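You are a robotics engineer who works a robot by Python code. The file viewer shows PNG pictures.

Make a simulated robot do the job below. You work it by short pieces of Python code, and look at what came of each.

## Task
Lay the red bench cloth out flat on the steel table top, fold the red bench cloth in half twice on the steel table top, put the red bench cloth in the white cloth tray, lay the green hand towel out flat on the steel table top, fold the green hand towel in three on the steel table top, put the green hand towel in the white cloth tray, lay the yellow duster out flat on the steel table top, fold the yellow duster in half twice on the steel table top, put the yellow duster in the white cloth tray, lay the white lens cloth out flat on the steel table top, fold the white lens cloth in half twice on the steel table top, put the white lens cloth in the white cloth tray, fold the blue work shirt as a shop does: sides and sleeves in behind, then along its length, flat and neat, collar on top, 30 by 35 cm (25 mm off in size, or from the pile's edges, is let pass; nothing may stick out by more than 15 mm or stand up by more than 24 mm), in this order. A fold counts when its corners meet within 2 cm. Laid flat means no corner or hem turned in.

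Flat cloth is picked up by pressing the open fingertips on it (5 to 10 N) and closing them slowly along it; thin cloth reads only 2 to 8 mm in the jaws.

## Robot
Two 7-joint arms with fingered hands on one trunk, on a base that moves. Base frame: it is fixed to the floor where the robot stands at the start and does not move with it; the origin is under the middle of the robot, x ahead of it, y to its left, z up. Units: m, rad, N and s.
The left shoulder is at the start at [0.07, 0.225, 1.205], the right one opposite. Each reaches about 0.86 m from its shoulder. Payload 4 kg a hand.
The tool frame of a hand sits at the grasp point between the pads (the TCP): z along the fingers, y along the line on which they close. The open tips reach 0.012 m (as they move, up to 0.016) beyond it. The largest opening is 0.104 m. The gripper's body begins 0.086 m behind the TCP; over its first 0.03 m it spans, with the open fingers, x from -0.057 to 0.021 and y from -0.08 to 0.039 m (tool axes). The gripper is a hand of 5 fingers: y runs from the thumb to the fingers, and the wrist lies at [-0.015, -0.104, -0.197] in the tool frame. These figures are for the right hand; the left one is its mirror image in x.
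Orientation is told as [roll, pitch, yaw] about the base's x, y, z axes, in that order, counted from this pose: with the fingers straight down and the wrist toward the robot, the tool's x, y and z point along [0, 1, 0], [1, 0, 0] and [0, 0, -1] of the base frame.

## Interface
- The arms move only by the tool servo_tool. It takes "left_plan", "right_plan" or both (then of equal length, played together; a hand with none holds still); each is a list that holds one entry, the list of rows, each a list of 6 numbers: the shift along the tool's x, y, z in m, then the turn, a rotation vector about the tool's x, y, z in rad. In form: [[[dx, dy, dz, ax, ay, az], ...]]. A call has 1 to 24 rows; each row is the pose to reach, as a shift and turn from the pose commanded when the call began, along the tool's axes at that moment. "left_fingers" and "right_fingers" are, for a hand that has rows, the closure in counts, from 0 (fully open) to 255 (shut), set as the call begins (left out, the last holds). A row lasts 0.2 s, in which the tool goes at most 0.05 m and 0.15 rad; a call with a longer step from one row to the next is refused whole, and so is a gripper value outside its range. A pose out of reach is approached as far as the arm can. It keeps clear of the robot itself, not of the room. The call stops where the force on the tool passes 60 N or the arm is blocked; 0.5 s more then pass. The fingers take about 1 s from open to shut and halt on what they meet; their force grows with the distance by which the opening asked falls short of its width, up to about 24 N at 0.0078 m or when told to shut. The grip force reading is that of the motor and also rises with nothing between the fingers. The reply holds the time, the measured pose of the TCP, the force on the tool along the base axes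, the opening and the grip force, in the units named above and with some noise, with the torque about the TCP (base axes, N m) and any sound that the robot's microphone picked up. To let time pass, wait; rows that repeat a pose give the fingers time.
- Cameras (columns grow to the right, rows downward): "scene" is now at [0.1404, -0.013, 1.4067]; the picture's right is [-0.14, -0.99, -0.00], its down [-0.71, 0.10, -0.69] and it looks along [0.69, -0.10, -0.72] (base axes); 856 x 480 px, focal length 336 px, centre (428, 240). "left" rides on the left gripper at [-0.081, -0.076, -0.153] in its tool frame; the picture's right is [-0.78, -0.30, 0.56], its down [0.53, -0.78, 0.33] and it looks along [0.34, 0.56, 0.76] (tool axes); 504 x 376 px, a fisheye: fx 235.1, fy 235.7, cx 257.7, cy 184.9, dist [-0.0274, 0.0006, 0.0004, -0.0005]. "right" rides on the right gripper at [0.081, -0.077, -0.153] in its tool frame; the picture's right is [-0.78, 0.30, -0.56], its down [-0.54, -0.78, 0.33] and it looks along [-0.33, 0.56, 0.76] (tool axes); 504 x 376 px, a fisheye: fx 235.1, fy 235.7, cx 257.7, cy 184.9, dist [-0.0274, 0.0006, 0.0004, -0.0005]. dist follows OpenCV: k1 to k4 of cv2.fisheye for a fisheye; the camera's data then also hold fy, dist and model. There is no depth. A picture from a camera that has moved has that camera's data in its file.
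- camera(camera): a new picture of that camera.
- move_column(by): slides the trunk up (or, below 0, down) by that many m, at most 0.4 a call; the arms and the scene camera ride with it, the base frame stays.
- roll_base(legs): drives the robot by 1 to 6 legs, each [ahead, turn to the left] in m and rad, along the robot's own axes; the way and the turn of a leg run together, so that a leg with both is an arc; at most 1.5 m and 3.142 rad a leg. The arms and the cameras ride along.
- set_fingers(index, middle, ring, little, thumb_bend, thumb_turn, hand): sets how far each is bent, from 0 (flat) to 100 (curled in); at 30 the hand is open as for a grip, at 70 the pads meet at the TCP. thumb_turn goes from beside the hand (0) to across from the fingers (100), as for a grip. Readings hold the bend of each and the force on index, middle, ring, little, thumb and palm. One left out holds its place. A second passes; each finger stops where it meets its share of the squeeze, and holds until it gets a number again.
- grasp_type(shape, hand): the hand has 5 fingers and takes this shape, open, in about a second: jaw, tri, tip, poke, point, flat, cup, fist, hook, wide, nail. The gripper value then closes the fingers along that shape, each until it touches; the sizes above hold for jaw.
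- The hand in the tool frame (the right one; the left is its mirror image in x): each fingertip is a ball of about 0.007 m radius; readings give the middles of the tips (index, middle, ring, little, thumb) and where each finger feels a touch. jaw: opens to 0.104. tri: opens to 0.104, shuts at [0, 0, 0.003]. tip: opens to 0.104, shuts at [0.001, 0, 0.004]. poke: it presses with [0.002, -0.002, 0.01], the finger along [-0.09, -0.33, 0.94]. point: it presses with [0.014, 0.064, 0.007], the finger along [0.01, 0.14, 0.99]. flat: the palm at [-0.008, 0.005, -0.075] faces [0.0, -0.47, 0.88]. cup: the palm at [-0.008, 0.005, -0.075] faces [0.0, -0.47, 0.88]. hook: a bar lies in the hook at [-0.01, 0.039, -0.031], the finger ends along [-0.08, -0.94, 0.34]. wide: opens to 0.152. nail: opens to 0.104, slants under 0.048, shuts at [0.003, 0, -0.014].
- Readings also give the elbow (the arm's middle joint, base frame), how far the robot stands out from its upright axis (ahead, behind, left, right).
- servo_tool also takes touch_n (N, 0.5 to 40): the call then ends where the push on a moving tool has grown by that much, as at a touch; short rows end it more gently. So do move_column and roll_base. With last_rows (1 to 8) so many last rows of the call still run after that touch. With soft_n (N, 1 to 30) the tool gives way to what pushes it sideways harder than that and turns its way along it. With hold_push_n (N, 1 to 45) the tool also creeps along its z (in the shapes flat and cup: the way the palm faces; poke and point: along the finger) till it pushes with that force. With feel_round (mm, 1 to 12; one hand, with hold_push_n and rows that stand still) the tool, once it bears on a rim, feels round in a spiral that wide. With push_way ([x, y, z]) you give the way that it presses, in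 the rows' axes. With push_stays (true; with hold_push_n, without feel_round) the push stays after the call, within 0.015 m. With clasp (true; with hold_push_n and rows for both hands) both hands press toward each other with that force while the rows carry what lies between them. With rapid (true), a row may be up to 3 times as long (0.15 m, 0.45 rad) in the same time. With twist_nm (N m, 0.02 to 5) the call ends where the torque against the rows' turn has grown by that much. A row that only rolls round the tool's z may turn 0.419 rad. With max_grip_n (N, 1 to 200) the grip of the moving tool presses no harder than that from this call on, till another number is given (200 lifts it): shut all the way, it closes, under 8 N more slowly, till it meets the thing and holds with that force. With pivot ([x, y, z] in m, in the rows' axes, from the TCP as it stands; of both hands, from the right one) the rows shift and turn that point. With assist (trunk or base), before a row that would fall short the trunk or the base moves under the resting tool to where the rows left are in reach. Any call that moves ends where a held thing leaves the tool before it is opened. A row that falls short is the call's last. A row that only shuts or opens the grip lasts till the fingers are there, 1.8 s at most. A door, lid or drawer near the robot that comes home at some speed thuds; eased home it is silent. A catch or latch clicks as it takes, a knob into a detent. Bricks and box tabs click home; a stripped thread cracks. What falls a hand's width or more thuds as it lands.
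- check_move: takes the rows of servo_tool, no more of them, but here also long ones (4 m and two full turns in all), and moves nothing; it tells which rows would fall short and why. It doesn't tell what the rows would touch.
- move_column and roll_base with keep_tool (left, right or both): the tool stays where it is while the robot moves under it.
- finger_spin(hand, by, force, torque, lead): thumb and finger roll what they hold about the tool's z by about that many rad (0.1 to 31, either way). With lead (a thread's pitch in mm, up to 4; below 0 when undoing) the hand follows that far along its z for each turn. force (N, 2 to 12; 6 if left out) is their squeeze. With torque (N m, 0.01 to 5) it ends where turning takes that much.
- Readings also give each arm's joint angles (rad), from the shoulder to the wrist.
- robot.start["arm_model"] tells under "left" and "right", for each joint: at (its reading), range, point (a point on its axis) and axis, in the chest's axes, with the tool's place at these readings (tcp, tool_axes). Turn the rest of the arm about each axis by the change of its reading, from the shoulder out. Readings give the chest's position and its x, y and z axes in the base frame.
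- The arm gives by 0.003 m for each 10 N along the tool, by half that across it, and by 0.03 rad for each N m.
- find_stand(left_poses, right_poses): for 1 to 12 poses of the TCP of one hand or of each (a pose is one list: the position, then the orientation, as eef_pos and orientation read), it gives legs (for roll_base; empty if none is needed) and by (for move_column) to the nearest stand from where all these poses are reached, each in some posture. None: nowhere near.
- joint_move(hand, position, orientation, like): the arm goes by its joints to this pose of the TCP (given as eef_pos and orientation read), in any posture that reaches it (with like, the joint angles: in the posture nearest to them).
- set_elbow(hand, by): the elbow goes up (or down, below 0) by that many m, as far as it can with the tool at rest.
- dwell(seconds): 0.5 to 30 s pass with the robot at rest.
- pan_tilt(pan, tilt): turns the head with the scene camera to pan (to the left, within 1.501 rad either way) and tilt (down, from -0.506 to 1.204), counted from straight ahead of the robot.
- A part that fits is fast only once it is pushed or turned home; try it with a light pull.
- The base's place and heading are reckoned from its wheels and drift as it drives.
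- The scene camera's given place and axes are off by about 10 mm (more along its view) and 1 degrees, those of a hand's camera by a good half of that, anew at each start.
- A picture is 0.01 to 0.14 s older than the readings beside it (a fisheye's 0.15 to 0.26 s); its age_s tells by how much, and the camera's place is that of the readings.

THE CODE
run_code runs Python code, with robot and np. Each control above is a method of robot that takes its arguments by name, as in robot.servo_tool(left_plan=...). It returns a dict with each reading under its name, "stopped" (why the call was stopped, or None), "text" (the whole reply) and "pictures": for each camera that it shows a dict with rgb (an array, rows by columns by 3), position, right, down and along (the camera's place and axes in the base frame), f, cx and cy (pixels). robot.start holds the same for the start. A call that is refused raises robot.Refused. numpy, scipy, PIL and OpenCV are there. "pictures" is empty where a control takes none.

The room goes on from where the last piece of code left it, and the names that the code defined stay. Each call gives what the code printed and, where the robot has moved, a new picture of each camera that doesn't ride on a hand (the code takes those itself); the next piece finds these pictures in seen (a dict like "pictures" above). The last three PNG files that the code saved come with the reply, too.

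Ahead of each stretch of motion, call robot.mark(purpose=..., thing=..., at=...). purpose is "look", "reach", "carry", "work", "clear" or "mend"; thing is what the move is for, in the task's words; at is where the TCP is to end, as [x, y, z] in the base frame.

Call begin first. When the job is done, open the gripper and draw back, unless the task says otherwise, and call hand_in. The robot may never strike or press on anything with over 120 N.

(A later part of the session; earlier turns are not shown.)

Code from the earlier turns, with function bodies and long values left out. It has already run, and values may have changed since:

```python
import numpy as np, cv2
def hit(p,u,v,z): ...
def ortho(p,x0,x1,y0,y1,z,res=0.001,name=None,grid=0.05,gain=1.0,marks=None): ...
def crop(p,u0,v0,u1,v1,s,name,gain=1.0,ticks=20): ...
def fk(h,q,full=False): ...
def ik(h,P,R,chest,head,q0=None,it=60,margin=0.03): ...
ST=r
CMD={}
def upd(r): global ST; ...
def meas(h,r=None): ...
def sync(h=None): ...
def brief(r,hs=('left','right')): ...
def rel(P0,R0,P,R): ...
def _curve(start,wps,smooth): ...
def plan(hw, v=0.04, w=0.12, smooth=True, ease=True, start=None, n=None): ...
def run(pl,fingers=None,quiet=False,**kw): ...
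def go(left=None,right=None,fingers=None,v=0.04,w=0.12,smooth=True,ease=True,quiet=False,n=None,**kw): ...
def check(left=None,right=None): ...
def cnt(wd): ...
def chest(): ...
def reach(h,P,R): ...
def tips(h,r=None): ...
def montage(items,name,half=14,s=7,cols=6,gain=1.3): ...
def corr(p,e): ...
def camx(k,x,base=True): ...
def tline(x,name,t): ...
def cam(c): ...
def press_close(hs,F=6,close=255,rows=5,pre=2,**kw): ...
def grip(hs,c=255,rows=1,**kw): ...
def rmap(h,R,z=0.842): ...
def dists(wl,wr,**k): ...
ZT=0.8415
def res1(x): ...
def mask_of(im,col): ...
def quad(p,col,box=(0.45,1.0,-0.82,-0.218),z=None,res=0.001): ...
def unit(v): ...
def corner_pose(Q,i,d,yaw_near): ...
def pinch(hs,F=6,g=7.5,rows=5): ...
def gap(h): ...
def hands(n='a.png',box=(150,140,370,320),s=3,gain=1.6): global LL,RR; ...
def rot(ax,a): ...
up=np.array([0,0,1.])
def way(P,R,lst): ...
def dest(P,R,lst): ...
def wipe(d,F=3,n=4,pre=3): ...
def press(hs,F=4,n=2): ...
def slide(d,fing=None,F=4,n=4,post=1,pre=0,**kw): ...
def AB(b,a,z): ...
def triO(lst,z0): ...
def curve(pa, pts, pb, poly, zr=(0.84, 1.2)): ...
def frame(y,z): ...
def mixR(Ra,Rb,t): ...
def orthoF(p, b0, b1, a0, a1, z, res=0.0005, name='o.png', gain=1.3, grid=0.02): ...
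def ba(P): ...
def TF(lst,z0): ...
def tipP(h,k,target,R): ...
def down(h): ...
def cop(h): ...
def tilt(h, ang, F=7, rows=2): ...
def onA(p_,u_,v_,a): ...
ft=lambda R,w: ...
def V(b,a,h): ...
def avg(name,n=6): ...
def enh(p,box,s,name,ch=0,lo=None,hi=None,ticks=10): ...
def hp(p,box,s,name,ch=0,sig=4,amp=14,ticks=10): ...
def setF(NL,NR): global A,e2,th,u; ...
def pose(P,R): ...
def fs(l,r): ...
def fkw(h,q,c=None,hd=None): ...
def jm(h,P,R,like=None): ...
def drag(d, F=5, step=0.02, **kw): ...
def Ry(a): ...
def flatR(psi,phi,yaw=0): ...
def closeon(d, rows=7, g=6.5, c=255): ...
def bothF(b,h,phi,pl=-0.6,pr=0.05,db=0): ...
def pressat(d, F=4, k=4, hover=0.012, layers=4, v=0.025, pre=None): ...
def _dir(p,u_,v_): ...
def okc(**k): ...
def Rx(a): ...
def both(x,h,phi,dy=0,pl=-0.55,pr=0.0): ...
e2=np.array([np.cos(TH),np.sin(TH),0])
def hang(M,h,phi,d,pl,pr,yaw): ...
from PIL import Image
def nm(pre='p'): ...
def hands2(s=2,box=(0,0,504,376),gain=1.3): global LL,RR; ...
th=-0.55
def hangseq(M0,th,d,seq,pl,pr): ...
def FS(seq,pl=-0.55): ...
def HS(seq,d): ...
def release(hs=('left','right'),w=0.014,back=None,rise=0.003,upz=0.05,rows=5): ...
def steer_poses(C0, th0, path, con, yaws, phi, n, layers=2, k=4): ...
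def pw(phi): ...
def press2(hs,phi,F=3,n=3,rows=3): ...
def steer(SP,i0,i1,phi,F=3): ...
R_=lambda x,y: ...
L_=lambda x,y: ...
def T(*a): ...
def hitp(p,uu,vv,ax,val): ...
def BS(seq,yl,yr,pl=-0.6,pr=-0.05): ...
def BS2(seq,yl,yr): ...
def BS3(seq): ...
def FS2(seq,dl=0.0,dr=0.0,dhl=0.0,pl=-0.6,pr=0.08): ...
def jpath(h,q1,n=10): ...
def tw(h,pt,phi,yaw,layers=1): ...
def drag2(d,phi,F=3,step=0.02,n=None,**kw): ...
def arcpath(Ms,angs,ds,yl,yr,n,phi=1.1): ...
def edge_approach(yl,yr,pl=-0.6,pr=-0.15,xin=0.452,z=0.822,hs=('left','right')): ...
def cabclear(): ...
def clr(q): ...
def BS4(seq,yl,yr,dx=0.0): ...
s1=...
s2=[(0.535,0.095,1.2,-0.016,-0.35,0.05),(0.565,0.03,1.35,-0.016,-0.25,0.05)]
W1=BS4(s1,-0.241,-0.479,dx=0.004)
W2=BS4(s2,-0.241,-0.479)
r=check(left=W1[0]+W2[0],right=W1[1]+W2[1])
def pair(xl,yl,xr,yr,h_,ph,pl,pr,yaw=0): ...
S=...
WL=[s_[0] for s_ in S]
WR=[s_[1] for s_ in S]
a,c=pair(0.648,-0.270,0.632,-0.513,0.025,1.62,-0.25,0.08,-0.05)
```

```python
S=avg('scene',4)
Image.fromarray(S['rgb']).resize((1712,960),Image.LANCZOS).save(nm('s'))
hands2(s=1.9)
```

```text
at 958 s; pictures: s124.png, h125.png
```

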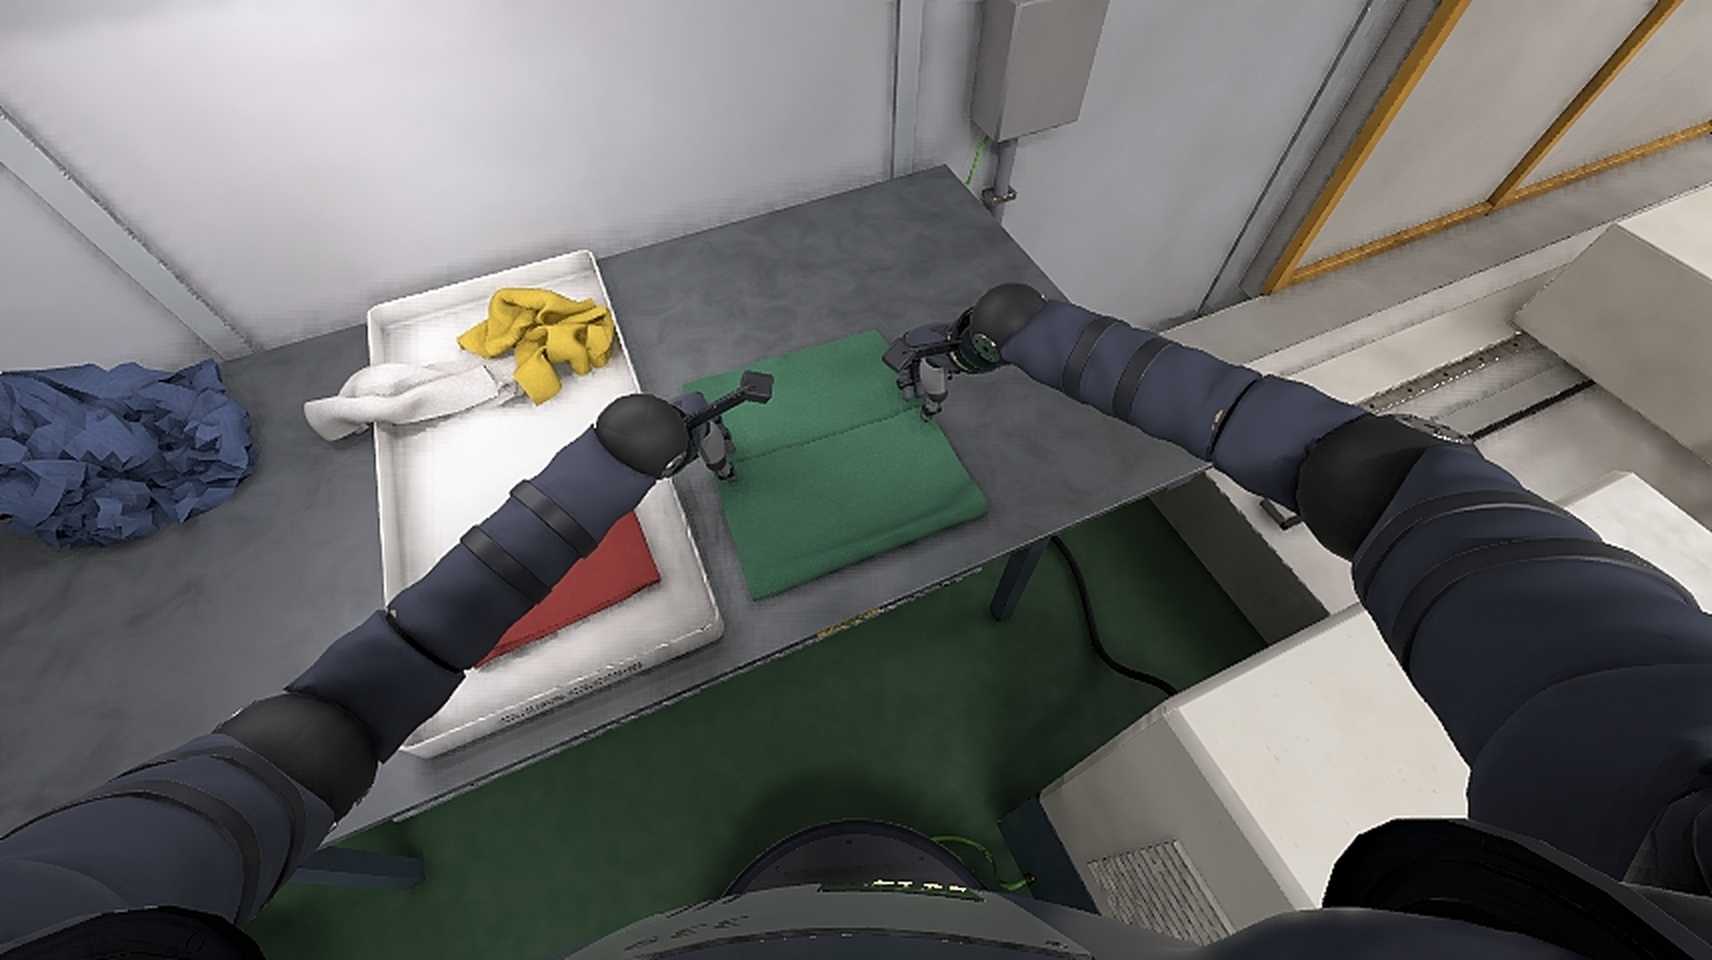

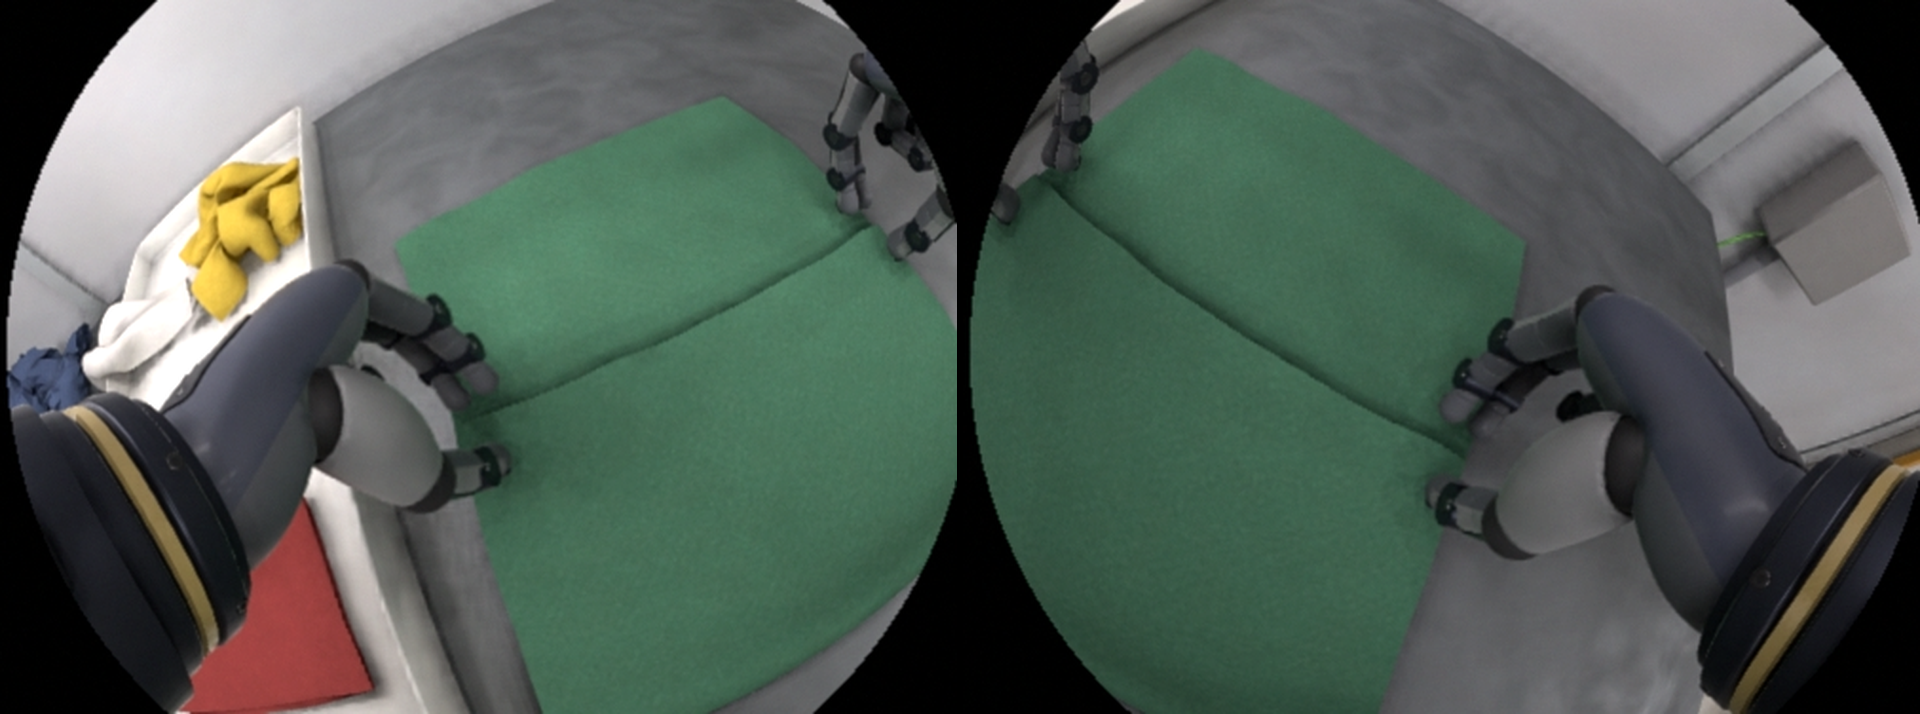

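```python
o=ortho(S,0.42,0.92,-0.62,-0.18,ZT+0.004,res=0.0005,name=nm('o'),gain=1.4)
for nme,pt,z in [('FL',(684,384),0.003),('FR',(878,330),0.003),('NL',(752,599),0.006),('NR',(988,510),0.006),('flapL',(745,463),0.008),('flapR',(915,406),0.008)]:
    print(nme,hit(S,pt[0]/2,pt[1]/2,ZT+z).round(4))
for nme,pt,z in [('flapL',(467,418),0.008),('flapR',(868,226),0.008),('FL',(395,245),0.003),('FR',(723,97),0.003)]:
    print('L',nme,hit(*L_(*pt),ZT+z).round(4))
for nme,pt,z in [('flapL',(1040,177),0.008),('flapR',(1466,455),0.008),('FL',(1197,48),0.003),('FR',(1526,242),0.003)]:
    print('R',nme,hit(*R_(*pt),ZT+z).round(4))
print(ST['left_joint angles'],ST['right_joint angles'],ST['left_elbow'],ST['right_elbow'])
```

```text
FL [ 0.8337 -0.2624  0.8445]
FR [ 0.8172 -0.5322  0.8445]
NL [ 0.5138 -0.2429  0.8475]
NR [ 0.5051 -0.5219  0.8475]
flapL [ 0.6793 -0.2929  0.8495]
flapR [ 0.673  -0.515   0.8495]
L flapL [ 0.6901 -0.2622  0.8495]
L flapR [ 0.6696 -0.5204  0.8495]
L FL [ 0.834  -0.2561  0.8445]
L FR [ 0.8205 -0.5289  0.8445]
R flapL [ 0.6863 -0.2611  0.8495]
R flapR [ 0.6677 -0.5275  0.8495]
R FL [ 0.8343 -0.2565  0.8445]
R FR [ 0.8204 -0.5314  0.8445]
[0.464, 0.398, -0.785, 1.58, 0.171, -1.169, 1.199] [0.949, 0.45, -1.293, 1.141, 0.866, -0.756, 0.497] [0.4304, 0.0638, 1.0529] [0.2764, -0.6177, 1.1485]
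at 958 s; pictures: o126.png
```

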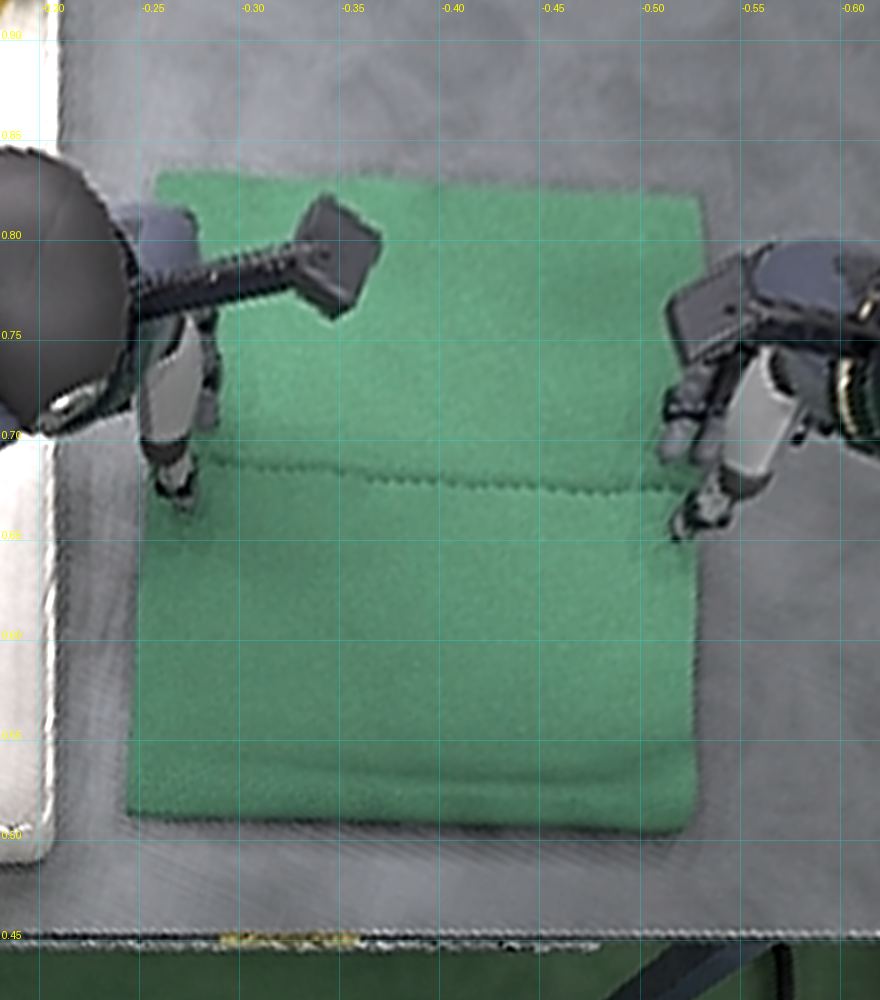

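```python
print(np.array(ST['left_fingertips']),np.array(ST['right_fingertips']),sep='\n')
print([ (w,cnt(w)) for w in (0.022,0.07,0.075,0.1,0.104)])
setF(np.array([0.686,-0.254,0]),np.array([0.670,-0.528,0]))
for h in ('left','right'):
    P,R=meas(h); print(h,ba(P),R.round(2).tolist())
Rl=flatR(-0.15,1.57,th); Rr=flatR(0.15,1.57,th)
PL=AB(0.018-0.0445,-0.035,ZT+0.019); PR=AB(0.018-0.0445,-0.24,ZT+0.019)
for P,R,sg in ((PL,Rl,-1),(PR,Rr,1)):
    print(P.round(3),'cam',(P+R@np.array([sg*0.081,-0.077,-0.153])).round(3))
r=check(left=[(PL,Rl),(PL+np.array([-0.11,0.02,0]),Rl)],right=[(PR,Rr),(PR+np.array([-0.11,0.02,0]),Rr)])
```

```text
[[-0.0088  0.0183  0.0042]
 [ 0.009   0.0182  0.0041]
 [ 0.0245 -0.0063 -0.0555]
 [ 0.036  -0.0082 -0.0621]
 [ 0.0004 -0.0191  0.0034]]
[[ 0.0091  0.0171  0.0033]
 [-0.0081  0.0174  0.0038]
 [-0.0247 -0.0072 -0.0556]
 [-0.0365 -0.0078 -0.0616]
 [-0.0001 -0.0192  0.0031]]
[(0.022, 201), (0.07, 83), (0.075, 71), (0.1, 10), (0.104, 0)]
A [ 0.686  -0.254   0.8415] th -0.058 len 0.2745
left [-0.0058 -0.0173  0.0253] [[0.03, 1.0, -0.06], [0.97, -0.05, -0.25], [-0.25, -0.05, -0.97]]
right [-0.0062 -0.2621  0.0243] [[0.06, 1.0, -0.05], [1.0, -0.05, 0.08], [0.08, -0.05, -1.0]]
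[ 0.658 -0.287  0.86 ] cam [ 0.577 -0.34   1.024]
[ 0.646 -0.492  0.86 ] cam [ 0.572 -0.43   1.024]
every row is in reach
left fingertips at the last pose, as now bent (base frame): [[0.566, -0.279, 0.859], [0.567, -0.261, 0.857], [0.543, -0.235, 0.912], [0.542, -0.223, 0.918], [0.529, -0.268, 0.859]]
right fingertips at the last pose, as now bent (base frame): [[0.553, -0.464, 0.858], [0.552, -0.481, 0.855], [0.526, -0.505, 0.911], [0.524, -0.517, 0.916], [0.516, -0.471, 0.857]]
at 958 s; pictures: scene
```

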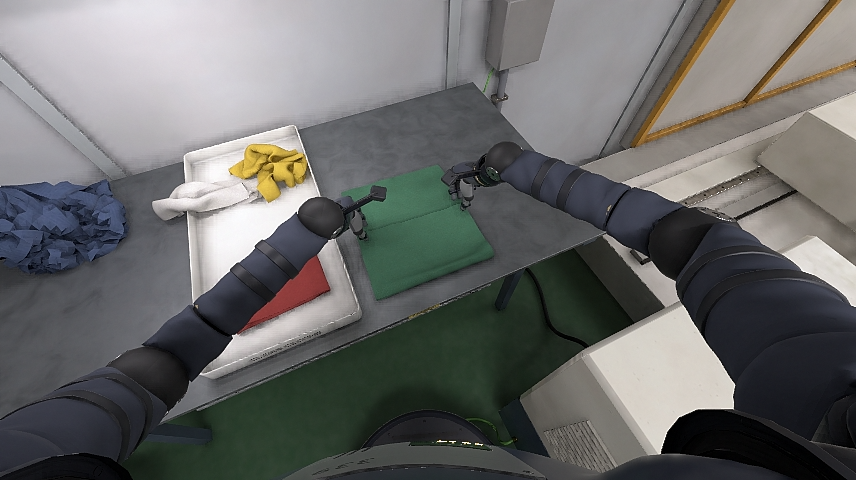

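```python
robot.mark(purpose='work',thing='green hand towel',at=PL.tolist())
WL=[(meas('left')[0]+np.array([-0.008,-0.006,0.006]),flatR(-0.2,1.6,th)),(PL,Rl)]
WR=[(meas('right')[0]+np.array([-0.008,0.010,0.006]),flatR(0.02,1.6,th)),(PR,Rr)]
r=go(left=WL,right=WR,fingers=cnt(0.072),n=4)
press2(['left','right'],1.57,F=5,n=2,rows=3)
for h in ('left','right'): print(h,[ba(t).tolist() for t in tips(h)[[0,1,4]]])
hands2(s=1.9)
```

```text
Traceback (most recent call last):
  File "code361", line 4, in <module>
    r=go(left=WL,right=WR,fingers=cnt(0.072),n=4)
TypeError: argument of type 'int' is not iterable
at 958 s; pictures: none, as the robot has not moved
```

```python
r=go(left=WL,right=WR,fingers={'left':cnt(0.072),'right':cnt(0.072)},n=4)
press2(['left','right'],1.57,F=5,n=2,rows=3)
for h in ('left','right'): print(h,[ba(t).tolist() for t in tips(h)[[0,1,4]]])
hands2(s=1.9)
```

```text
left p [0.6592, -0.2887, 0.8623] o [-0.156, 0.004, -0.052] F [0.3, 0.1, -0.1] w 0.0728 gf 0.0 ff [0.0, 0.0, 0.0, 0.0, 0.1, 0.1] el [0.4234, 0.0425, 1.0459]
right p [0.6458, -0.4923, 0.8605] o [0.145, 0.0, -0.06] F [-0.1, -0.8, 0.8] w 0.0713 gf 0.0 ff [0.1, 0.0, 0.0, 0.0, 0.0, 0.0] el [0.2568, -0.6254, 1.139]
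t 958.9 stopped None 
press [([0.6574, -0.2883, 0.8573], [1.2, 0.9, 2.8], [0.0, 0.1, 0.1, 0.0, 0.0, 0.0]), ([0.6469, -0.4927, 0.8568], [-0.2, 0.0, 3.8], [0.0, 0.1, 0.1, 0.1, 0.1, 0.0])]
press [([0.6584, -0.2886, 0.857], [0.6, 1.2, 4.2], [0.0, 0.1, 0.1, 0.0, 0.0, 0.0]), ([0.6472, -0.4925, 0.8565], [0.8, -0.3, 4.8], [0.0, 0.1, 0.1, 0.0, 0.0, 0.1])]
left [[0.0179, -0.045, 0.0126], [0.0172, -0.0287, 0.0099], [-0.0699, -0.0364, 0.0128]]
right [[0.018, -0.2305, 0.0125], [0.0183, -0.2485, 0.0098], [-0.0688, -0.2401, 0.0124]]
at 961 s; pictures: scene, h127.png
```

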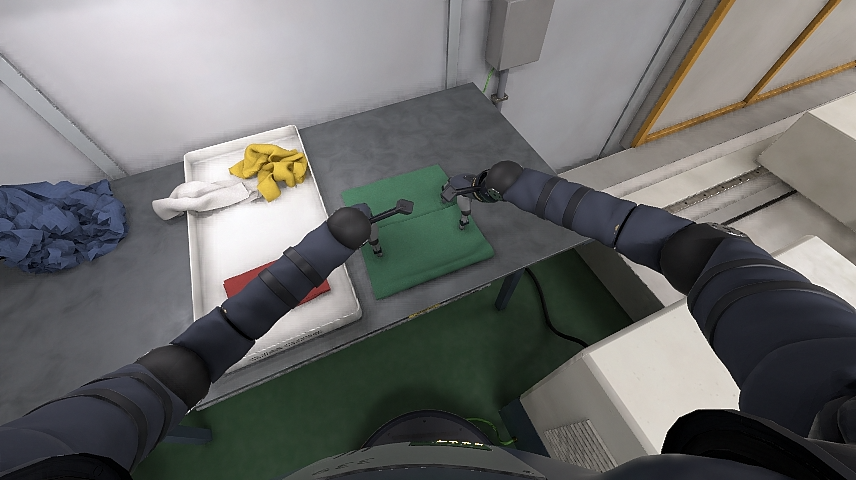

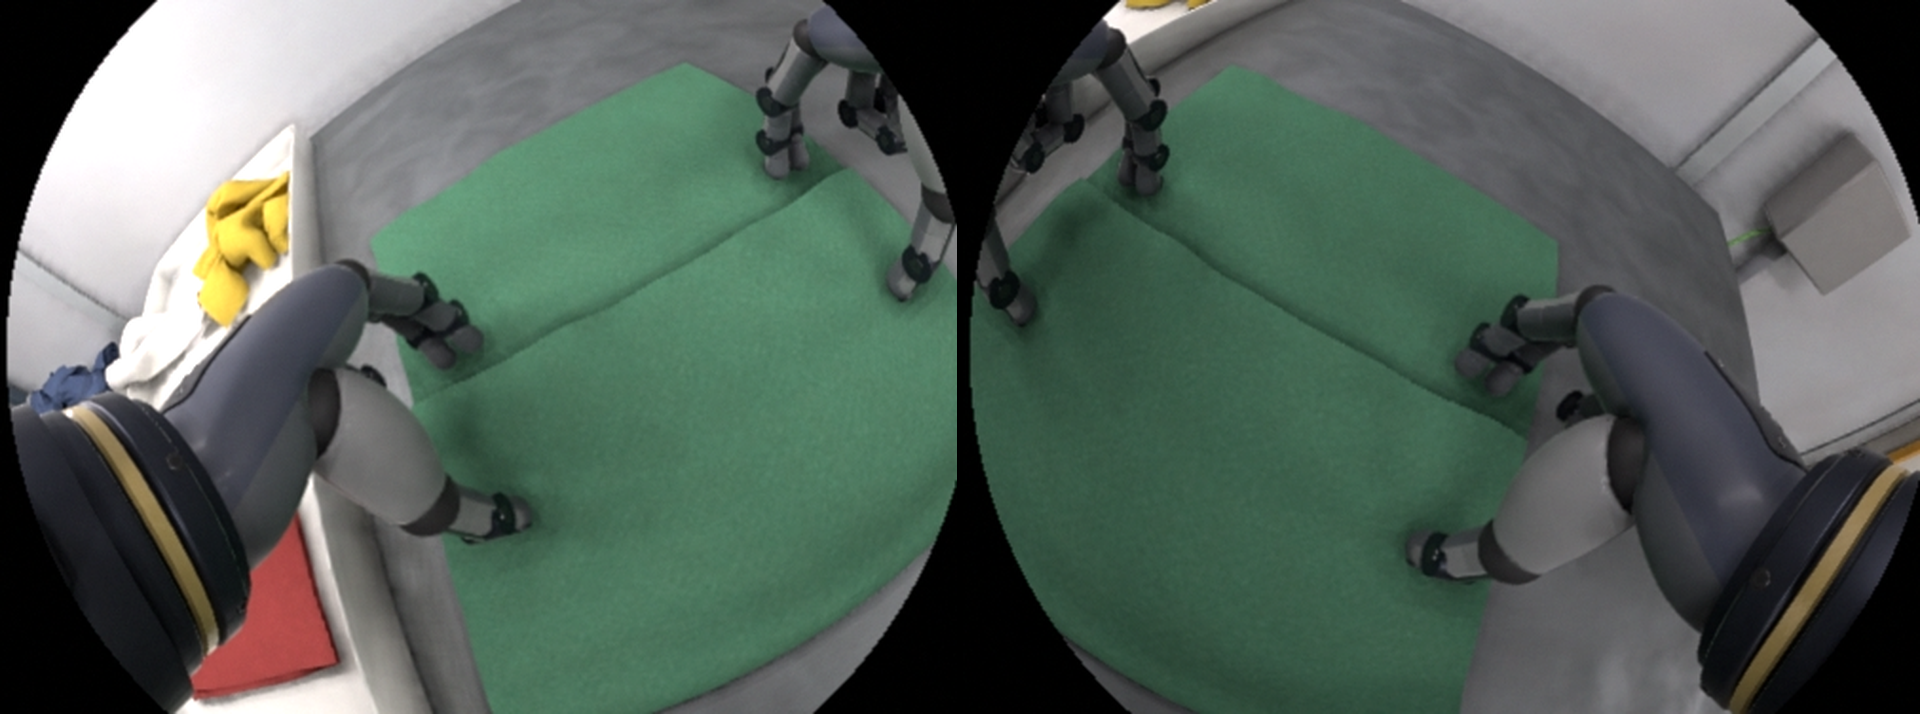

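```python
a={}
for h,w1 in (('left',0.0975),('right',0.094)):
    P,R=CMD[h]; d=-(w1-ST[h+'_opening'] if h+'_opening' in ST else w1-0.072)/2
    a[h+'_plan']=[[rel(P,R,P+e2*d*s,R) for s in (0.8,1,1)]]; a[h+'_fingers']=cnt(w1)
r=upd(robot.servo_tool(**a,hold_push_n=4.5,push_way=pw(1.57))); brief(r); sync()
for h in ('left','right'): print(h,[ba(t).tolist() for t in tips(h)[[0,1,4]]])
hands2(s=1.9)
S=avg('scene',4); o=ortho(S,0.42,0.92,-0.62,-0.18,ZT+0.004,res=0.0005,name=nm('o'),gain=1.4)
```

```text
left p [0.6448, -0.2878, 0.8559] o [-0.151, 0.002, -0.055] F [-1.0, -0.1, 4.3] w 0.0975 gf 1.7 ff [0.1, 0.0, 0.1, 0.1, 0.1, 0.0] el [0.4175, 0.0459, 1.0377]
right p [0.6351, -0.4908, 0.8563] o [0.142, -0.002, -0.059] F [0.8, 0.4, 2.0] w 0.093 gf 0.2 ff [0.0, 0.1, 0.0, 0.0, 0.0, 0.1] el [0.2489, -0.6277, 1.1326]
t 961.9 stopped None 
left [[0.0132, -0.0457, 0.0108], [0.0168, -0.028, 0.0094], [-0.0955, -0.0366, 0.0113]]
right [[0.0167, -0.2299, 0.012], [0.0221, -0.2474, 0.0102], [-0.0959, -0.2383, 0.0137]]
at 962 s; pictures: scene, h128.png, o129.png
```

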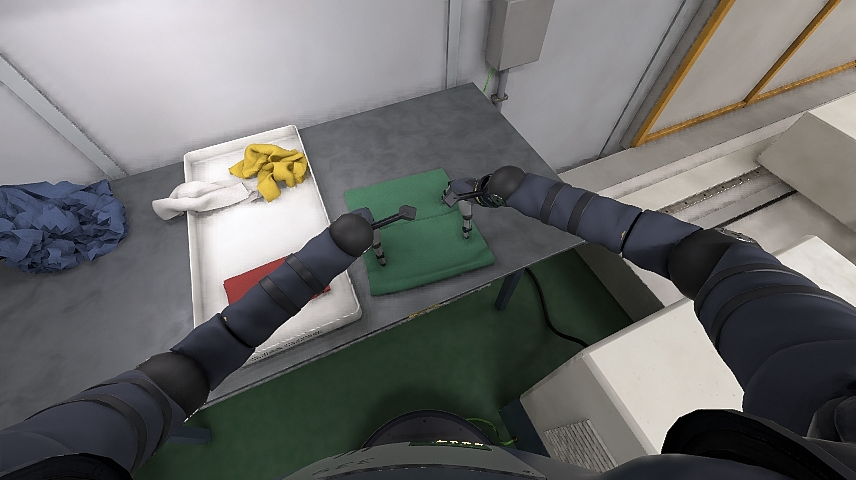

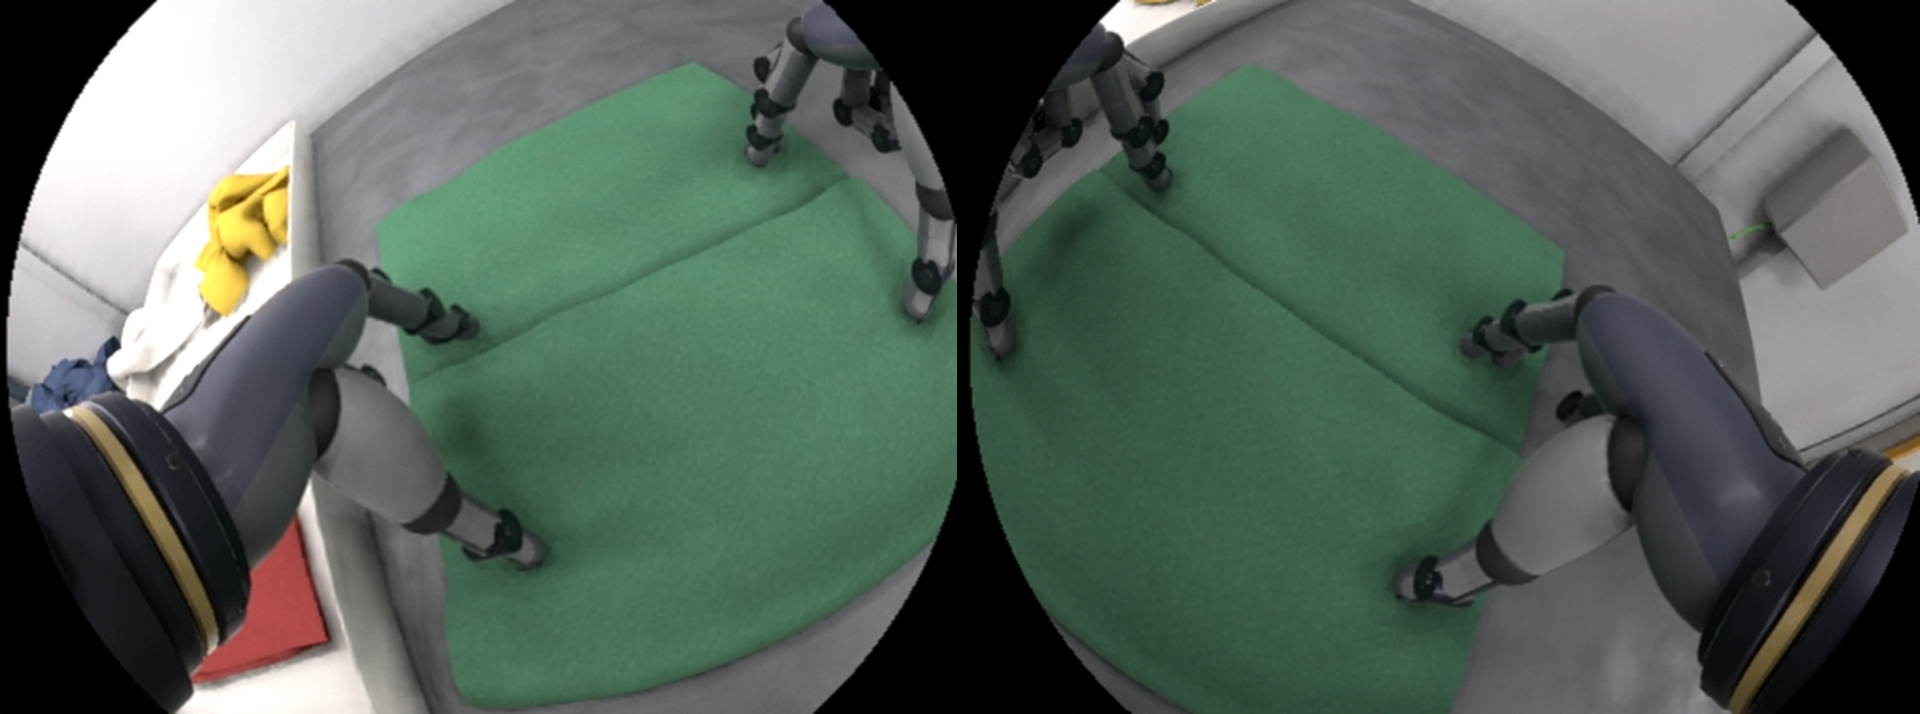

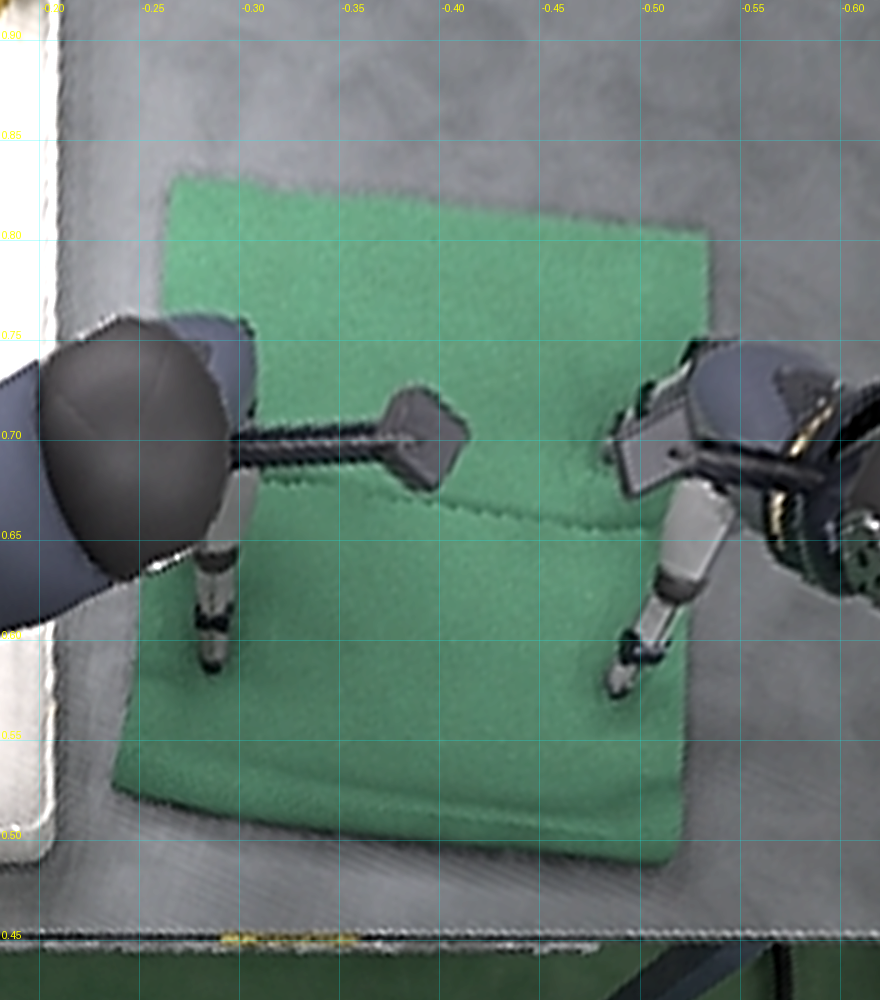

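```python
for h in ('left','right'):
    print(h,ST[h+'_force'],[ (k,ST[k]) for k in ST if k.startswith(h) and ('torque' in k or 'touch' in k)])
L=avg('left',4); Rr_=avg('right',4)
crop(L,170,120,400,376,4,nm('c'),gain=1.7)
crop(Rr_,130,120,360,376,4,nm('c'),gain=1.7)
for nme,pt,z in [('flapL',(411,382),0.007),('flapR',(860,178),0.007),('FL',(378,224),0.003),('FR',(694,62),0.003),('NL',(462,698),0.006)]:
    print('L',nme,hit(*L_(*pt),ZT+z).round(4))
for nme,pt,z in [('flapL',(1100,170),0.007),('flapR',(1520,455),0.007),('FL',(1250,63),0.003),('FR',(1565,253),0.003)]:
    print('R',nme,hit(*R_(*pt),ZT+z).round(4))
```

```text
left [-1.0, -0.1, 4.3] [('left_ft_torque', [0.02, 0.05, 0.01])]
right [0.8, 0.4, 2.0] [('right_ft_torque', [0.01, 0.03, -0.02])]
L flapL [ 0.6862 -0.26    0.8485]
L flapR [ 0.6429 -0.5264  0.8485]
L FL [ 0.8314 -0.2675  0.8445]
L FR [ 0.7996 -0.5346  0.8445]
L NL [ 0.5285 -0.2296  0.8475]
R flapL [ 0.6859 -0.2612  0.8485]
R flapR [ 0.6464 -0.5224  0.8485]
R FL [ 0.8342 -0.2653  0.8445]
R FR [ 0.8012 -0.5345  0.8445]
at 962 s; pictures: c130.png, c131.png
```

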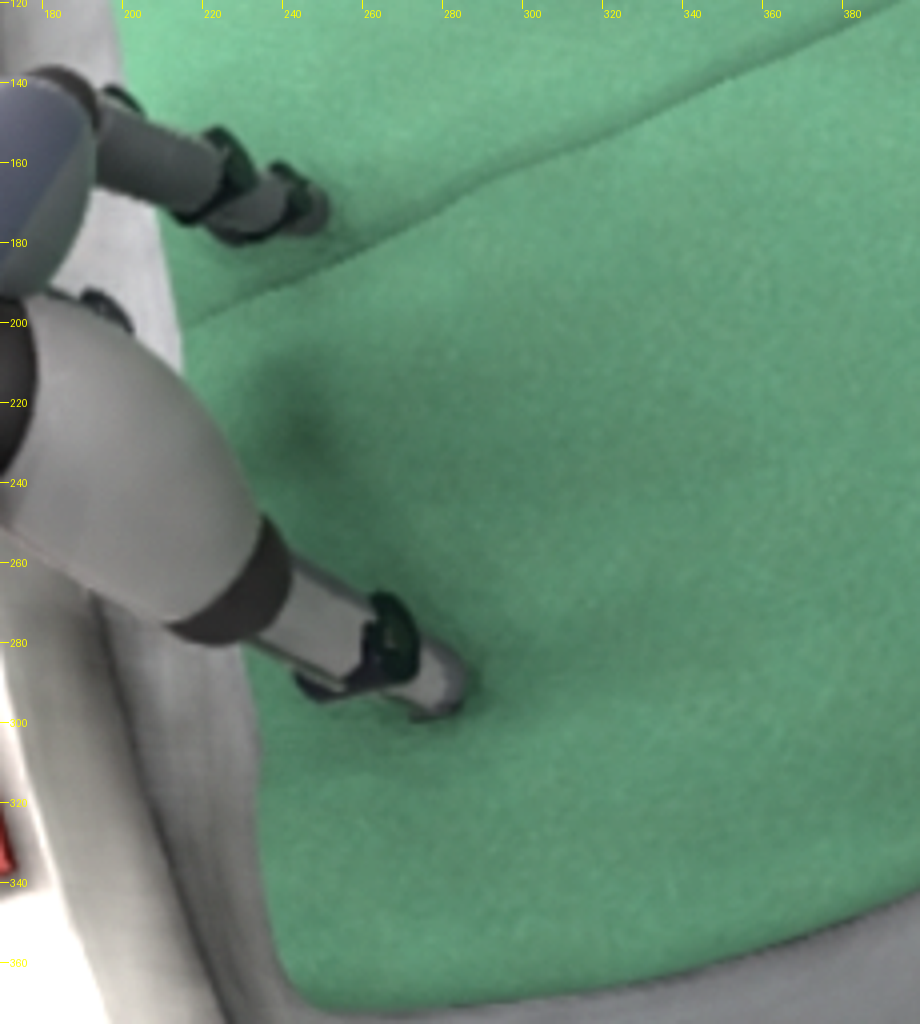

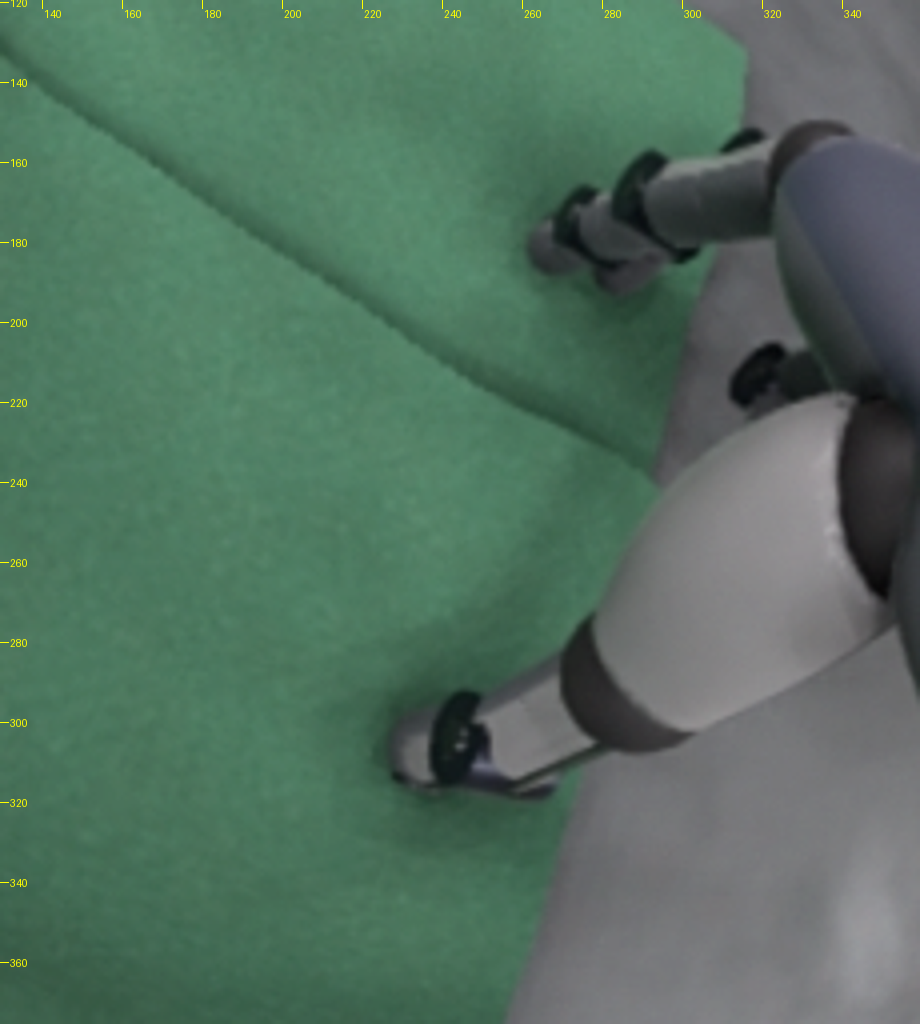

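```python
pin=np.array([0.702,-0.363]); drg=np.array([0.574,-0.346])
Rl=flatR(0,1.15,-1.3); Rr=flatR(0,1.15,0.45)
tl=np.array([0.0004,-0.016,0.003]); tr=np.array([0,-0.016,0.003])
PL=np.r_[pin,ZT+0.007+0.004+0.022]-Rl@tl; PR=np.r_[drg,ZT+0.007+0.008+0.022]-Rr@tr
P0,R0=meas('left'); P1,R1=meas('right')
WL=[(P0+up*0.03,R0),((P0+PL)/2+up*0.04+np.array([0.005,0.012,0]),flatR(-0.07,1.35,-0.72)),(PL,Rl)]
WR=[(P1+up*0.03,R1),((P1+PR)/2+up*0.04+np.array([-0.015,-0.02,0]),flatR(0.07,1.33,0.2)),(PR,Rr)]
for (Pa,Ra),(Pb,Rb) in zip(WL,WR):
    print((Pa+Ra@np.array([-0.081,-0.077,-0.153])).round(3),(Pb+Rb@np.array([0.081,-0.077,-0.153])).round(3),(Pb+Rb@np.array([0,-0.02,-0.11])).round(3))
print(okc(left=WL,right=WR))
```

```text
[ 0.565 -0.341  1.049] [ 0.561 -0.428  1.049] [ 0.614 -0.505  0.995]
[ 0.551 -0.3    1.047] [ 0.471 -0.389  1.047] [ 0.552 -0.452  1.014]
[ 0.592 -0.27   0.992] [ 0.431 -0.325  0.996] [ 0.529 -0.368  0.98 ]
True
at 962 s; pictures: scene
```

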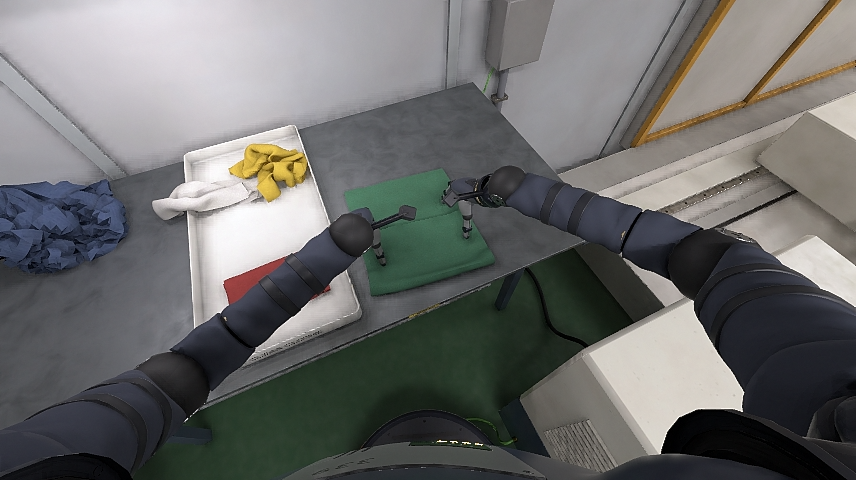

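```python
robot.mark(purpose='mend',thing='green hand towel',at=PR.tolist())
r=go(left=WL[:1],right=WR[:1],n=2,quiet=True)
r=go(left=WL[1:],right=WR[1:],fingers={'left':cnt(0.016),'right':cnt(0.016)})
print(ST['right_joint angles'],cabclear())
hands2(s=1.9)
S=avg('scene',4); o=ortho(S,0.42,0.92,-0.62,-0.18,ZT+0.004,res=0.0005,name=nm('o'),gain=1.4)
```

```text
left p [0.7077, -0.3768, 0.8828] o [0.003, -0.424, -1.298] F [-0.4, -0.5, -0.2] w 0.0147 gf 0.0 ff [0.0, 0.0, 0.1, 0.0, 0.1, 0.0] el [0.5683, -0.0072, 1.2314]
right p [0.5852, -0.3397, 0.887] o [0.007, -0.421, 0.451] F [-0.4, -0.4, -0.2] w 0.0146 gf 0.1 ff [0.0, 0.0, 0.1, 0.0, 0.0, 0.0] el [0.195, -0.6164, 1.089]
t 966.2 stopped None 
[0.613, 0.555, -1.267, 1.676, 0.199, -0.407, 0.648] 0.182
at 966 s; pictures: scene, h132.png, o133.png
```

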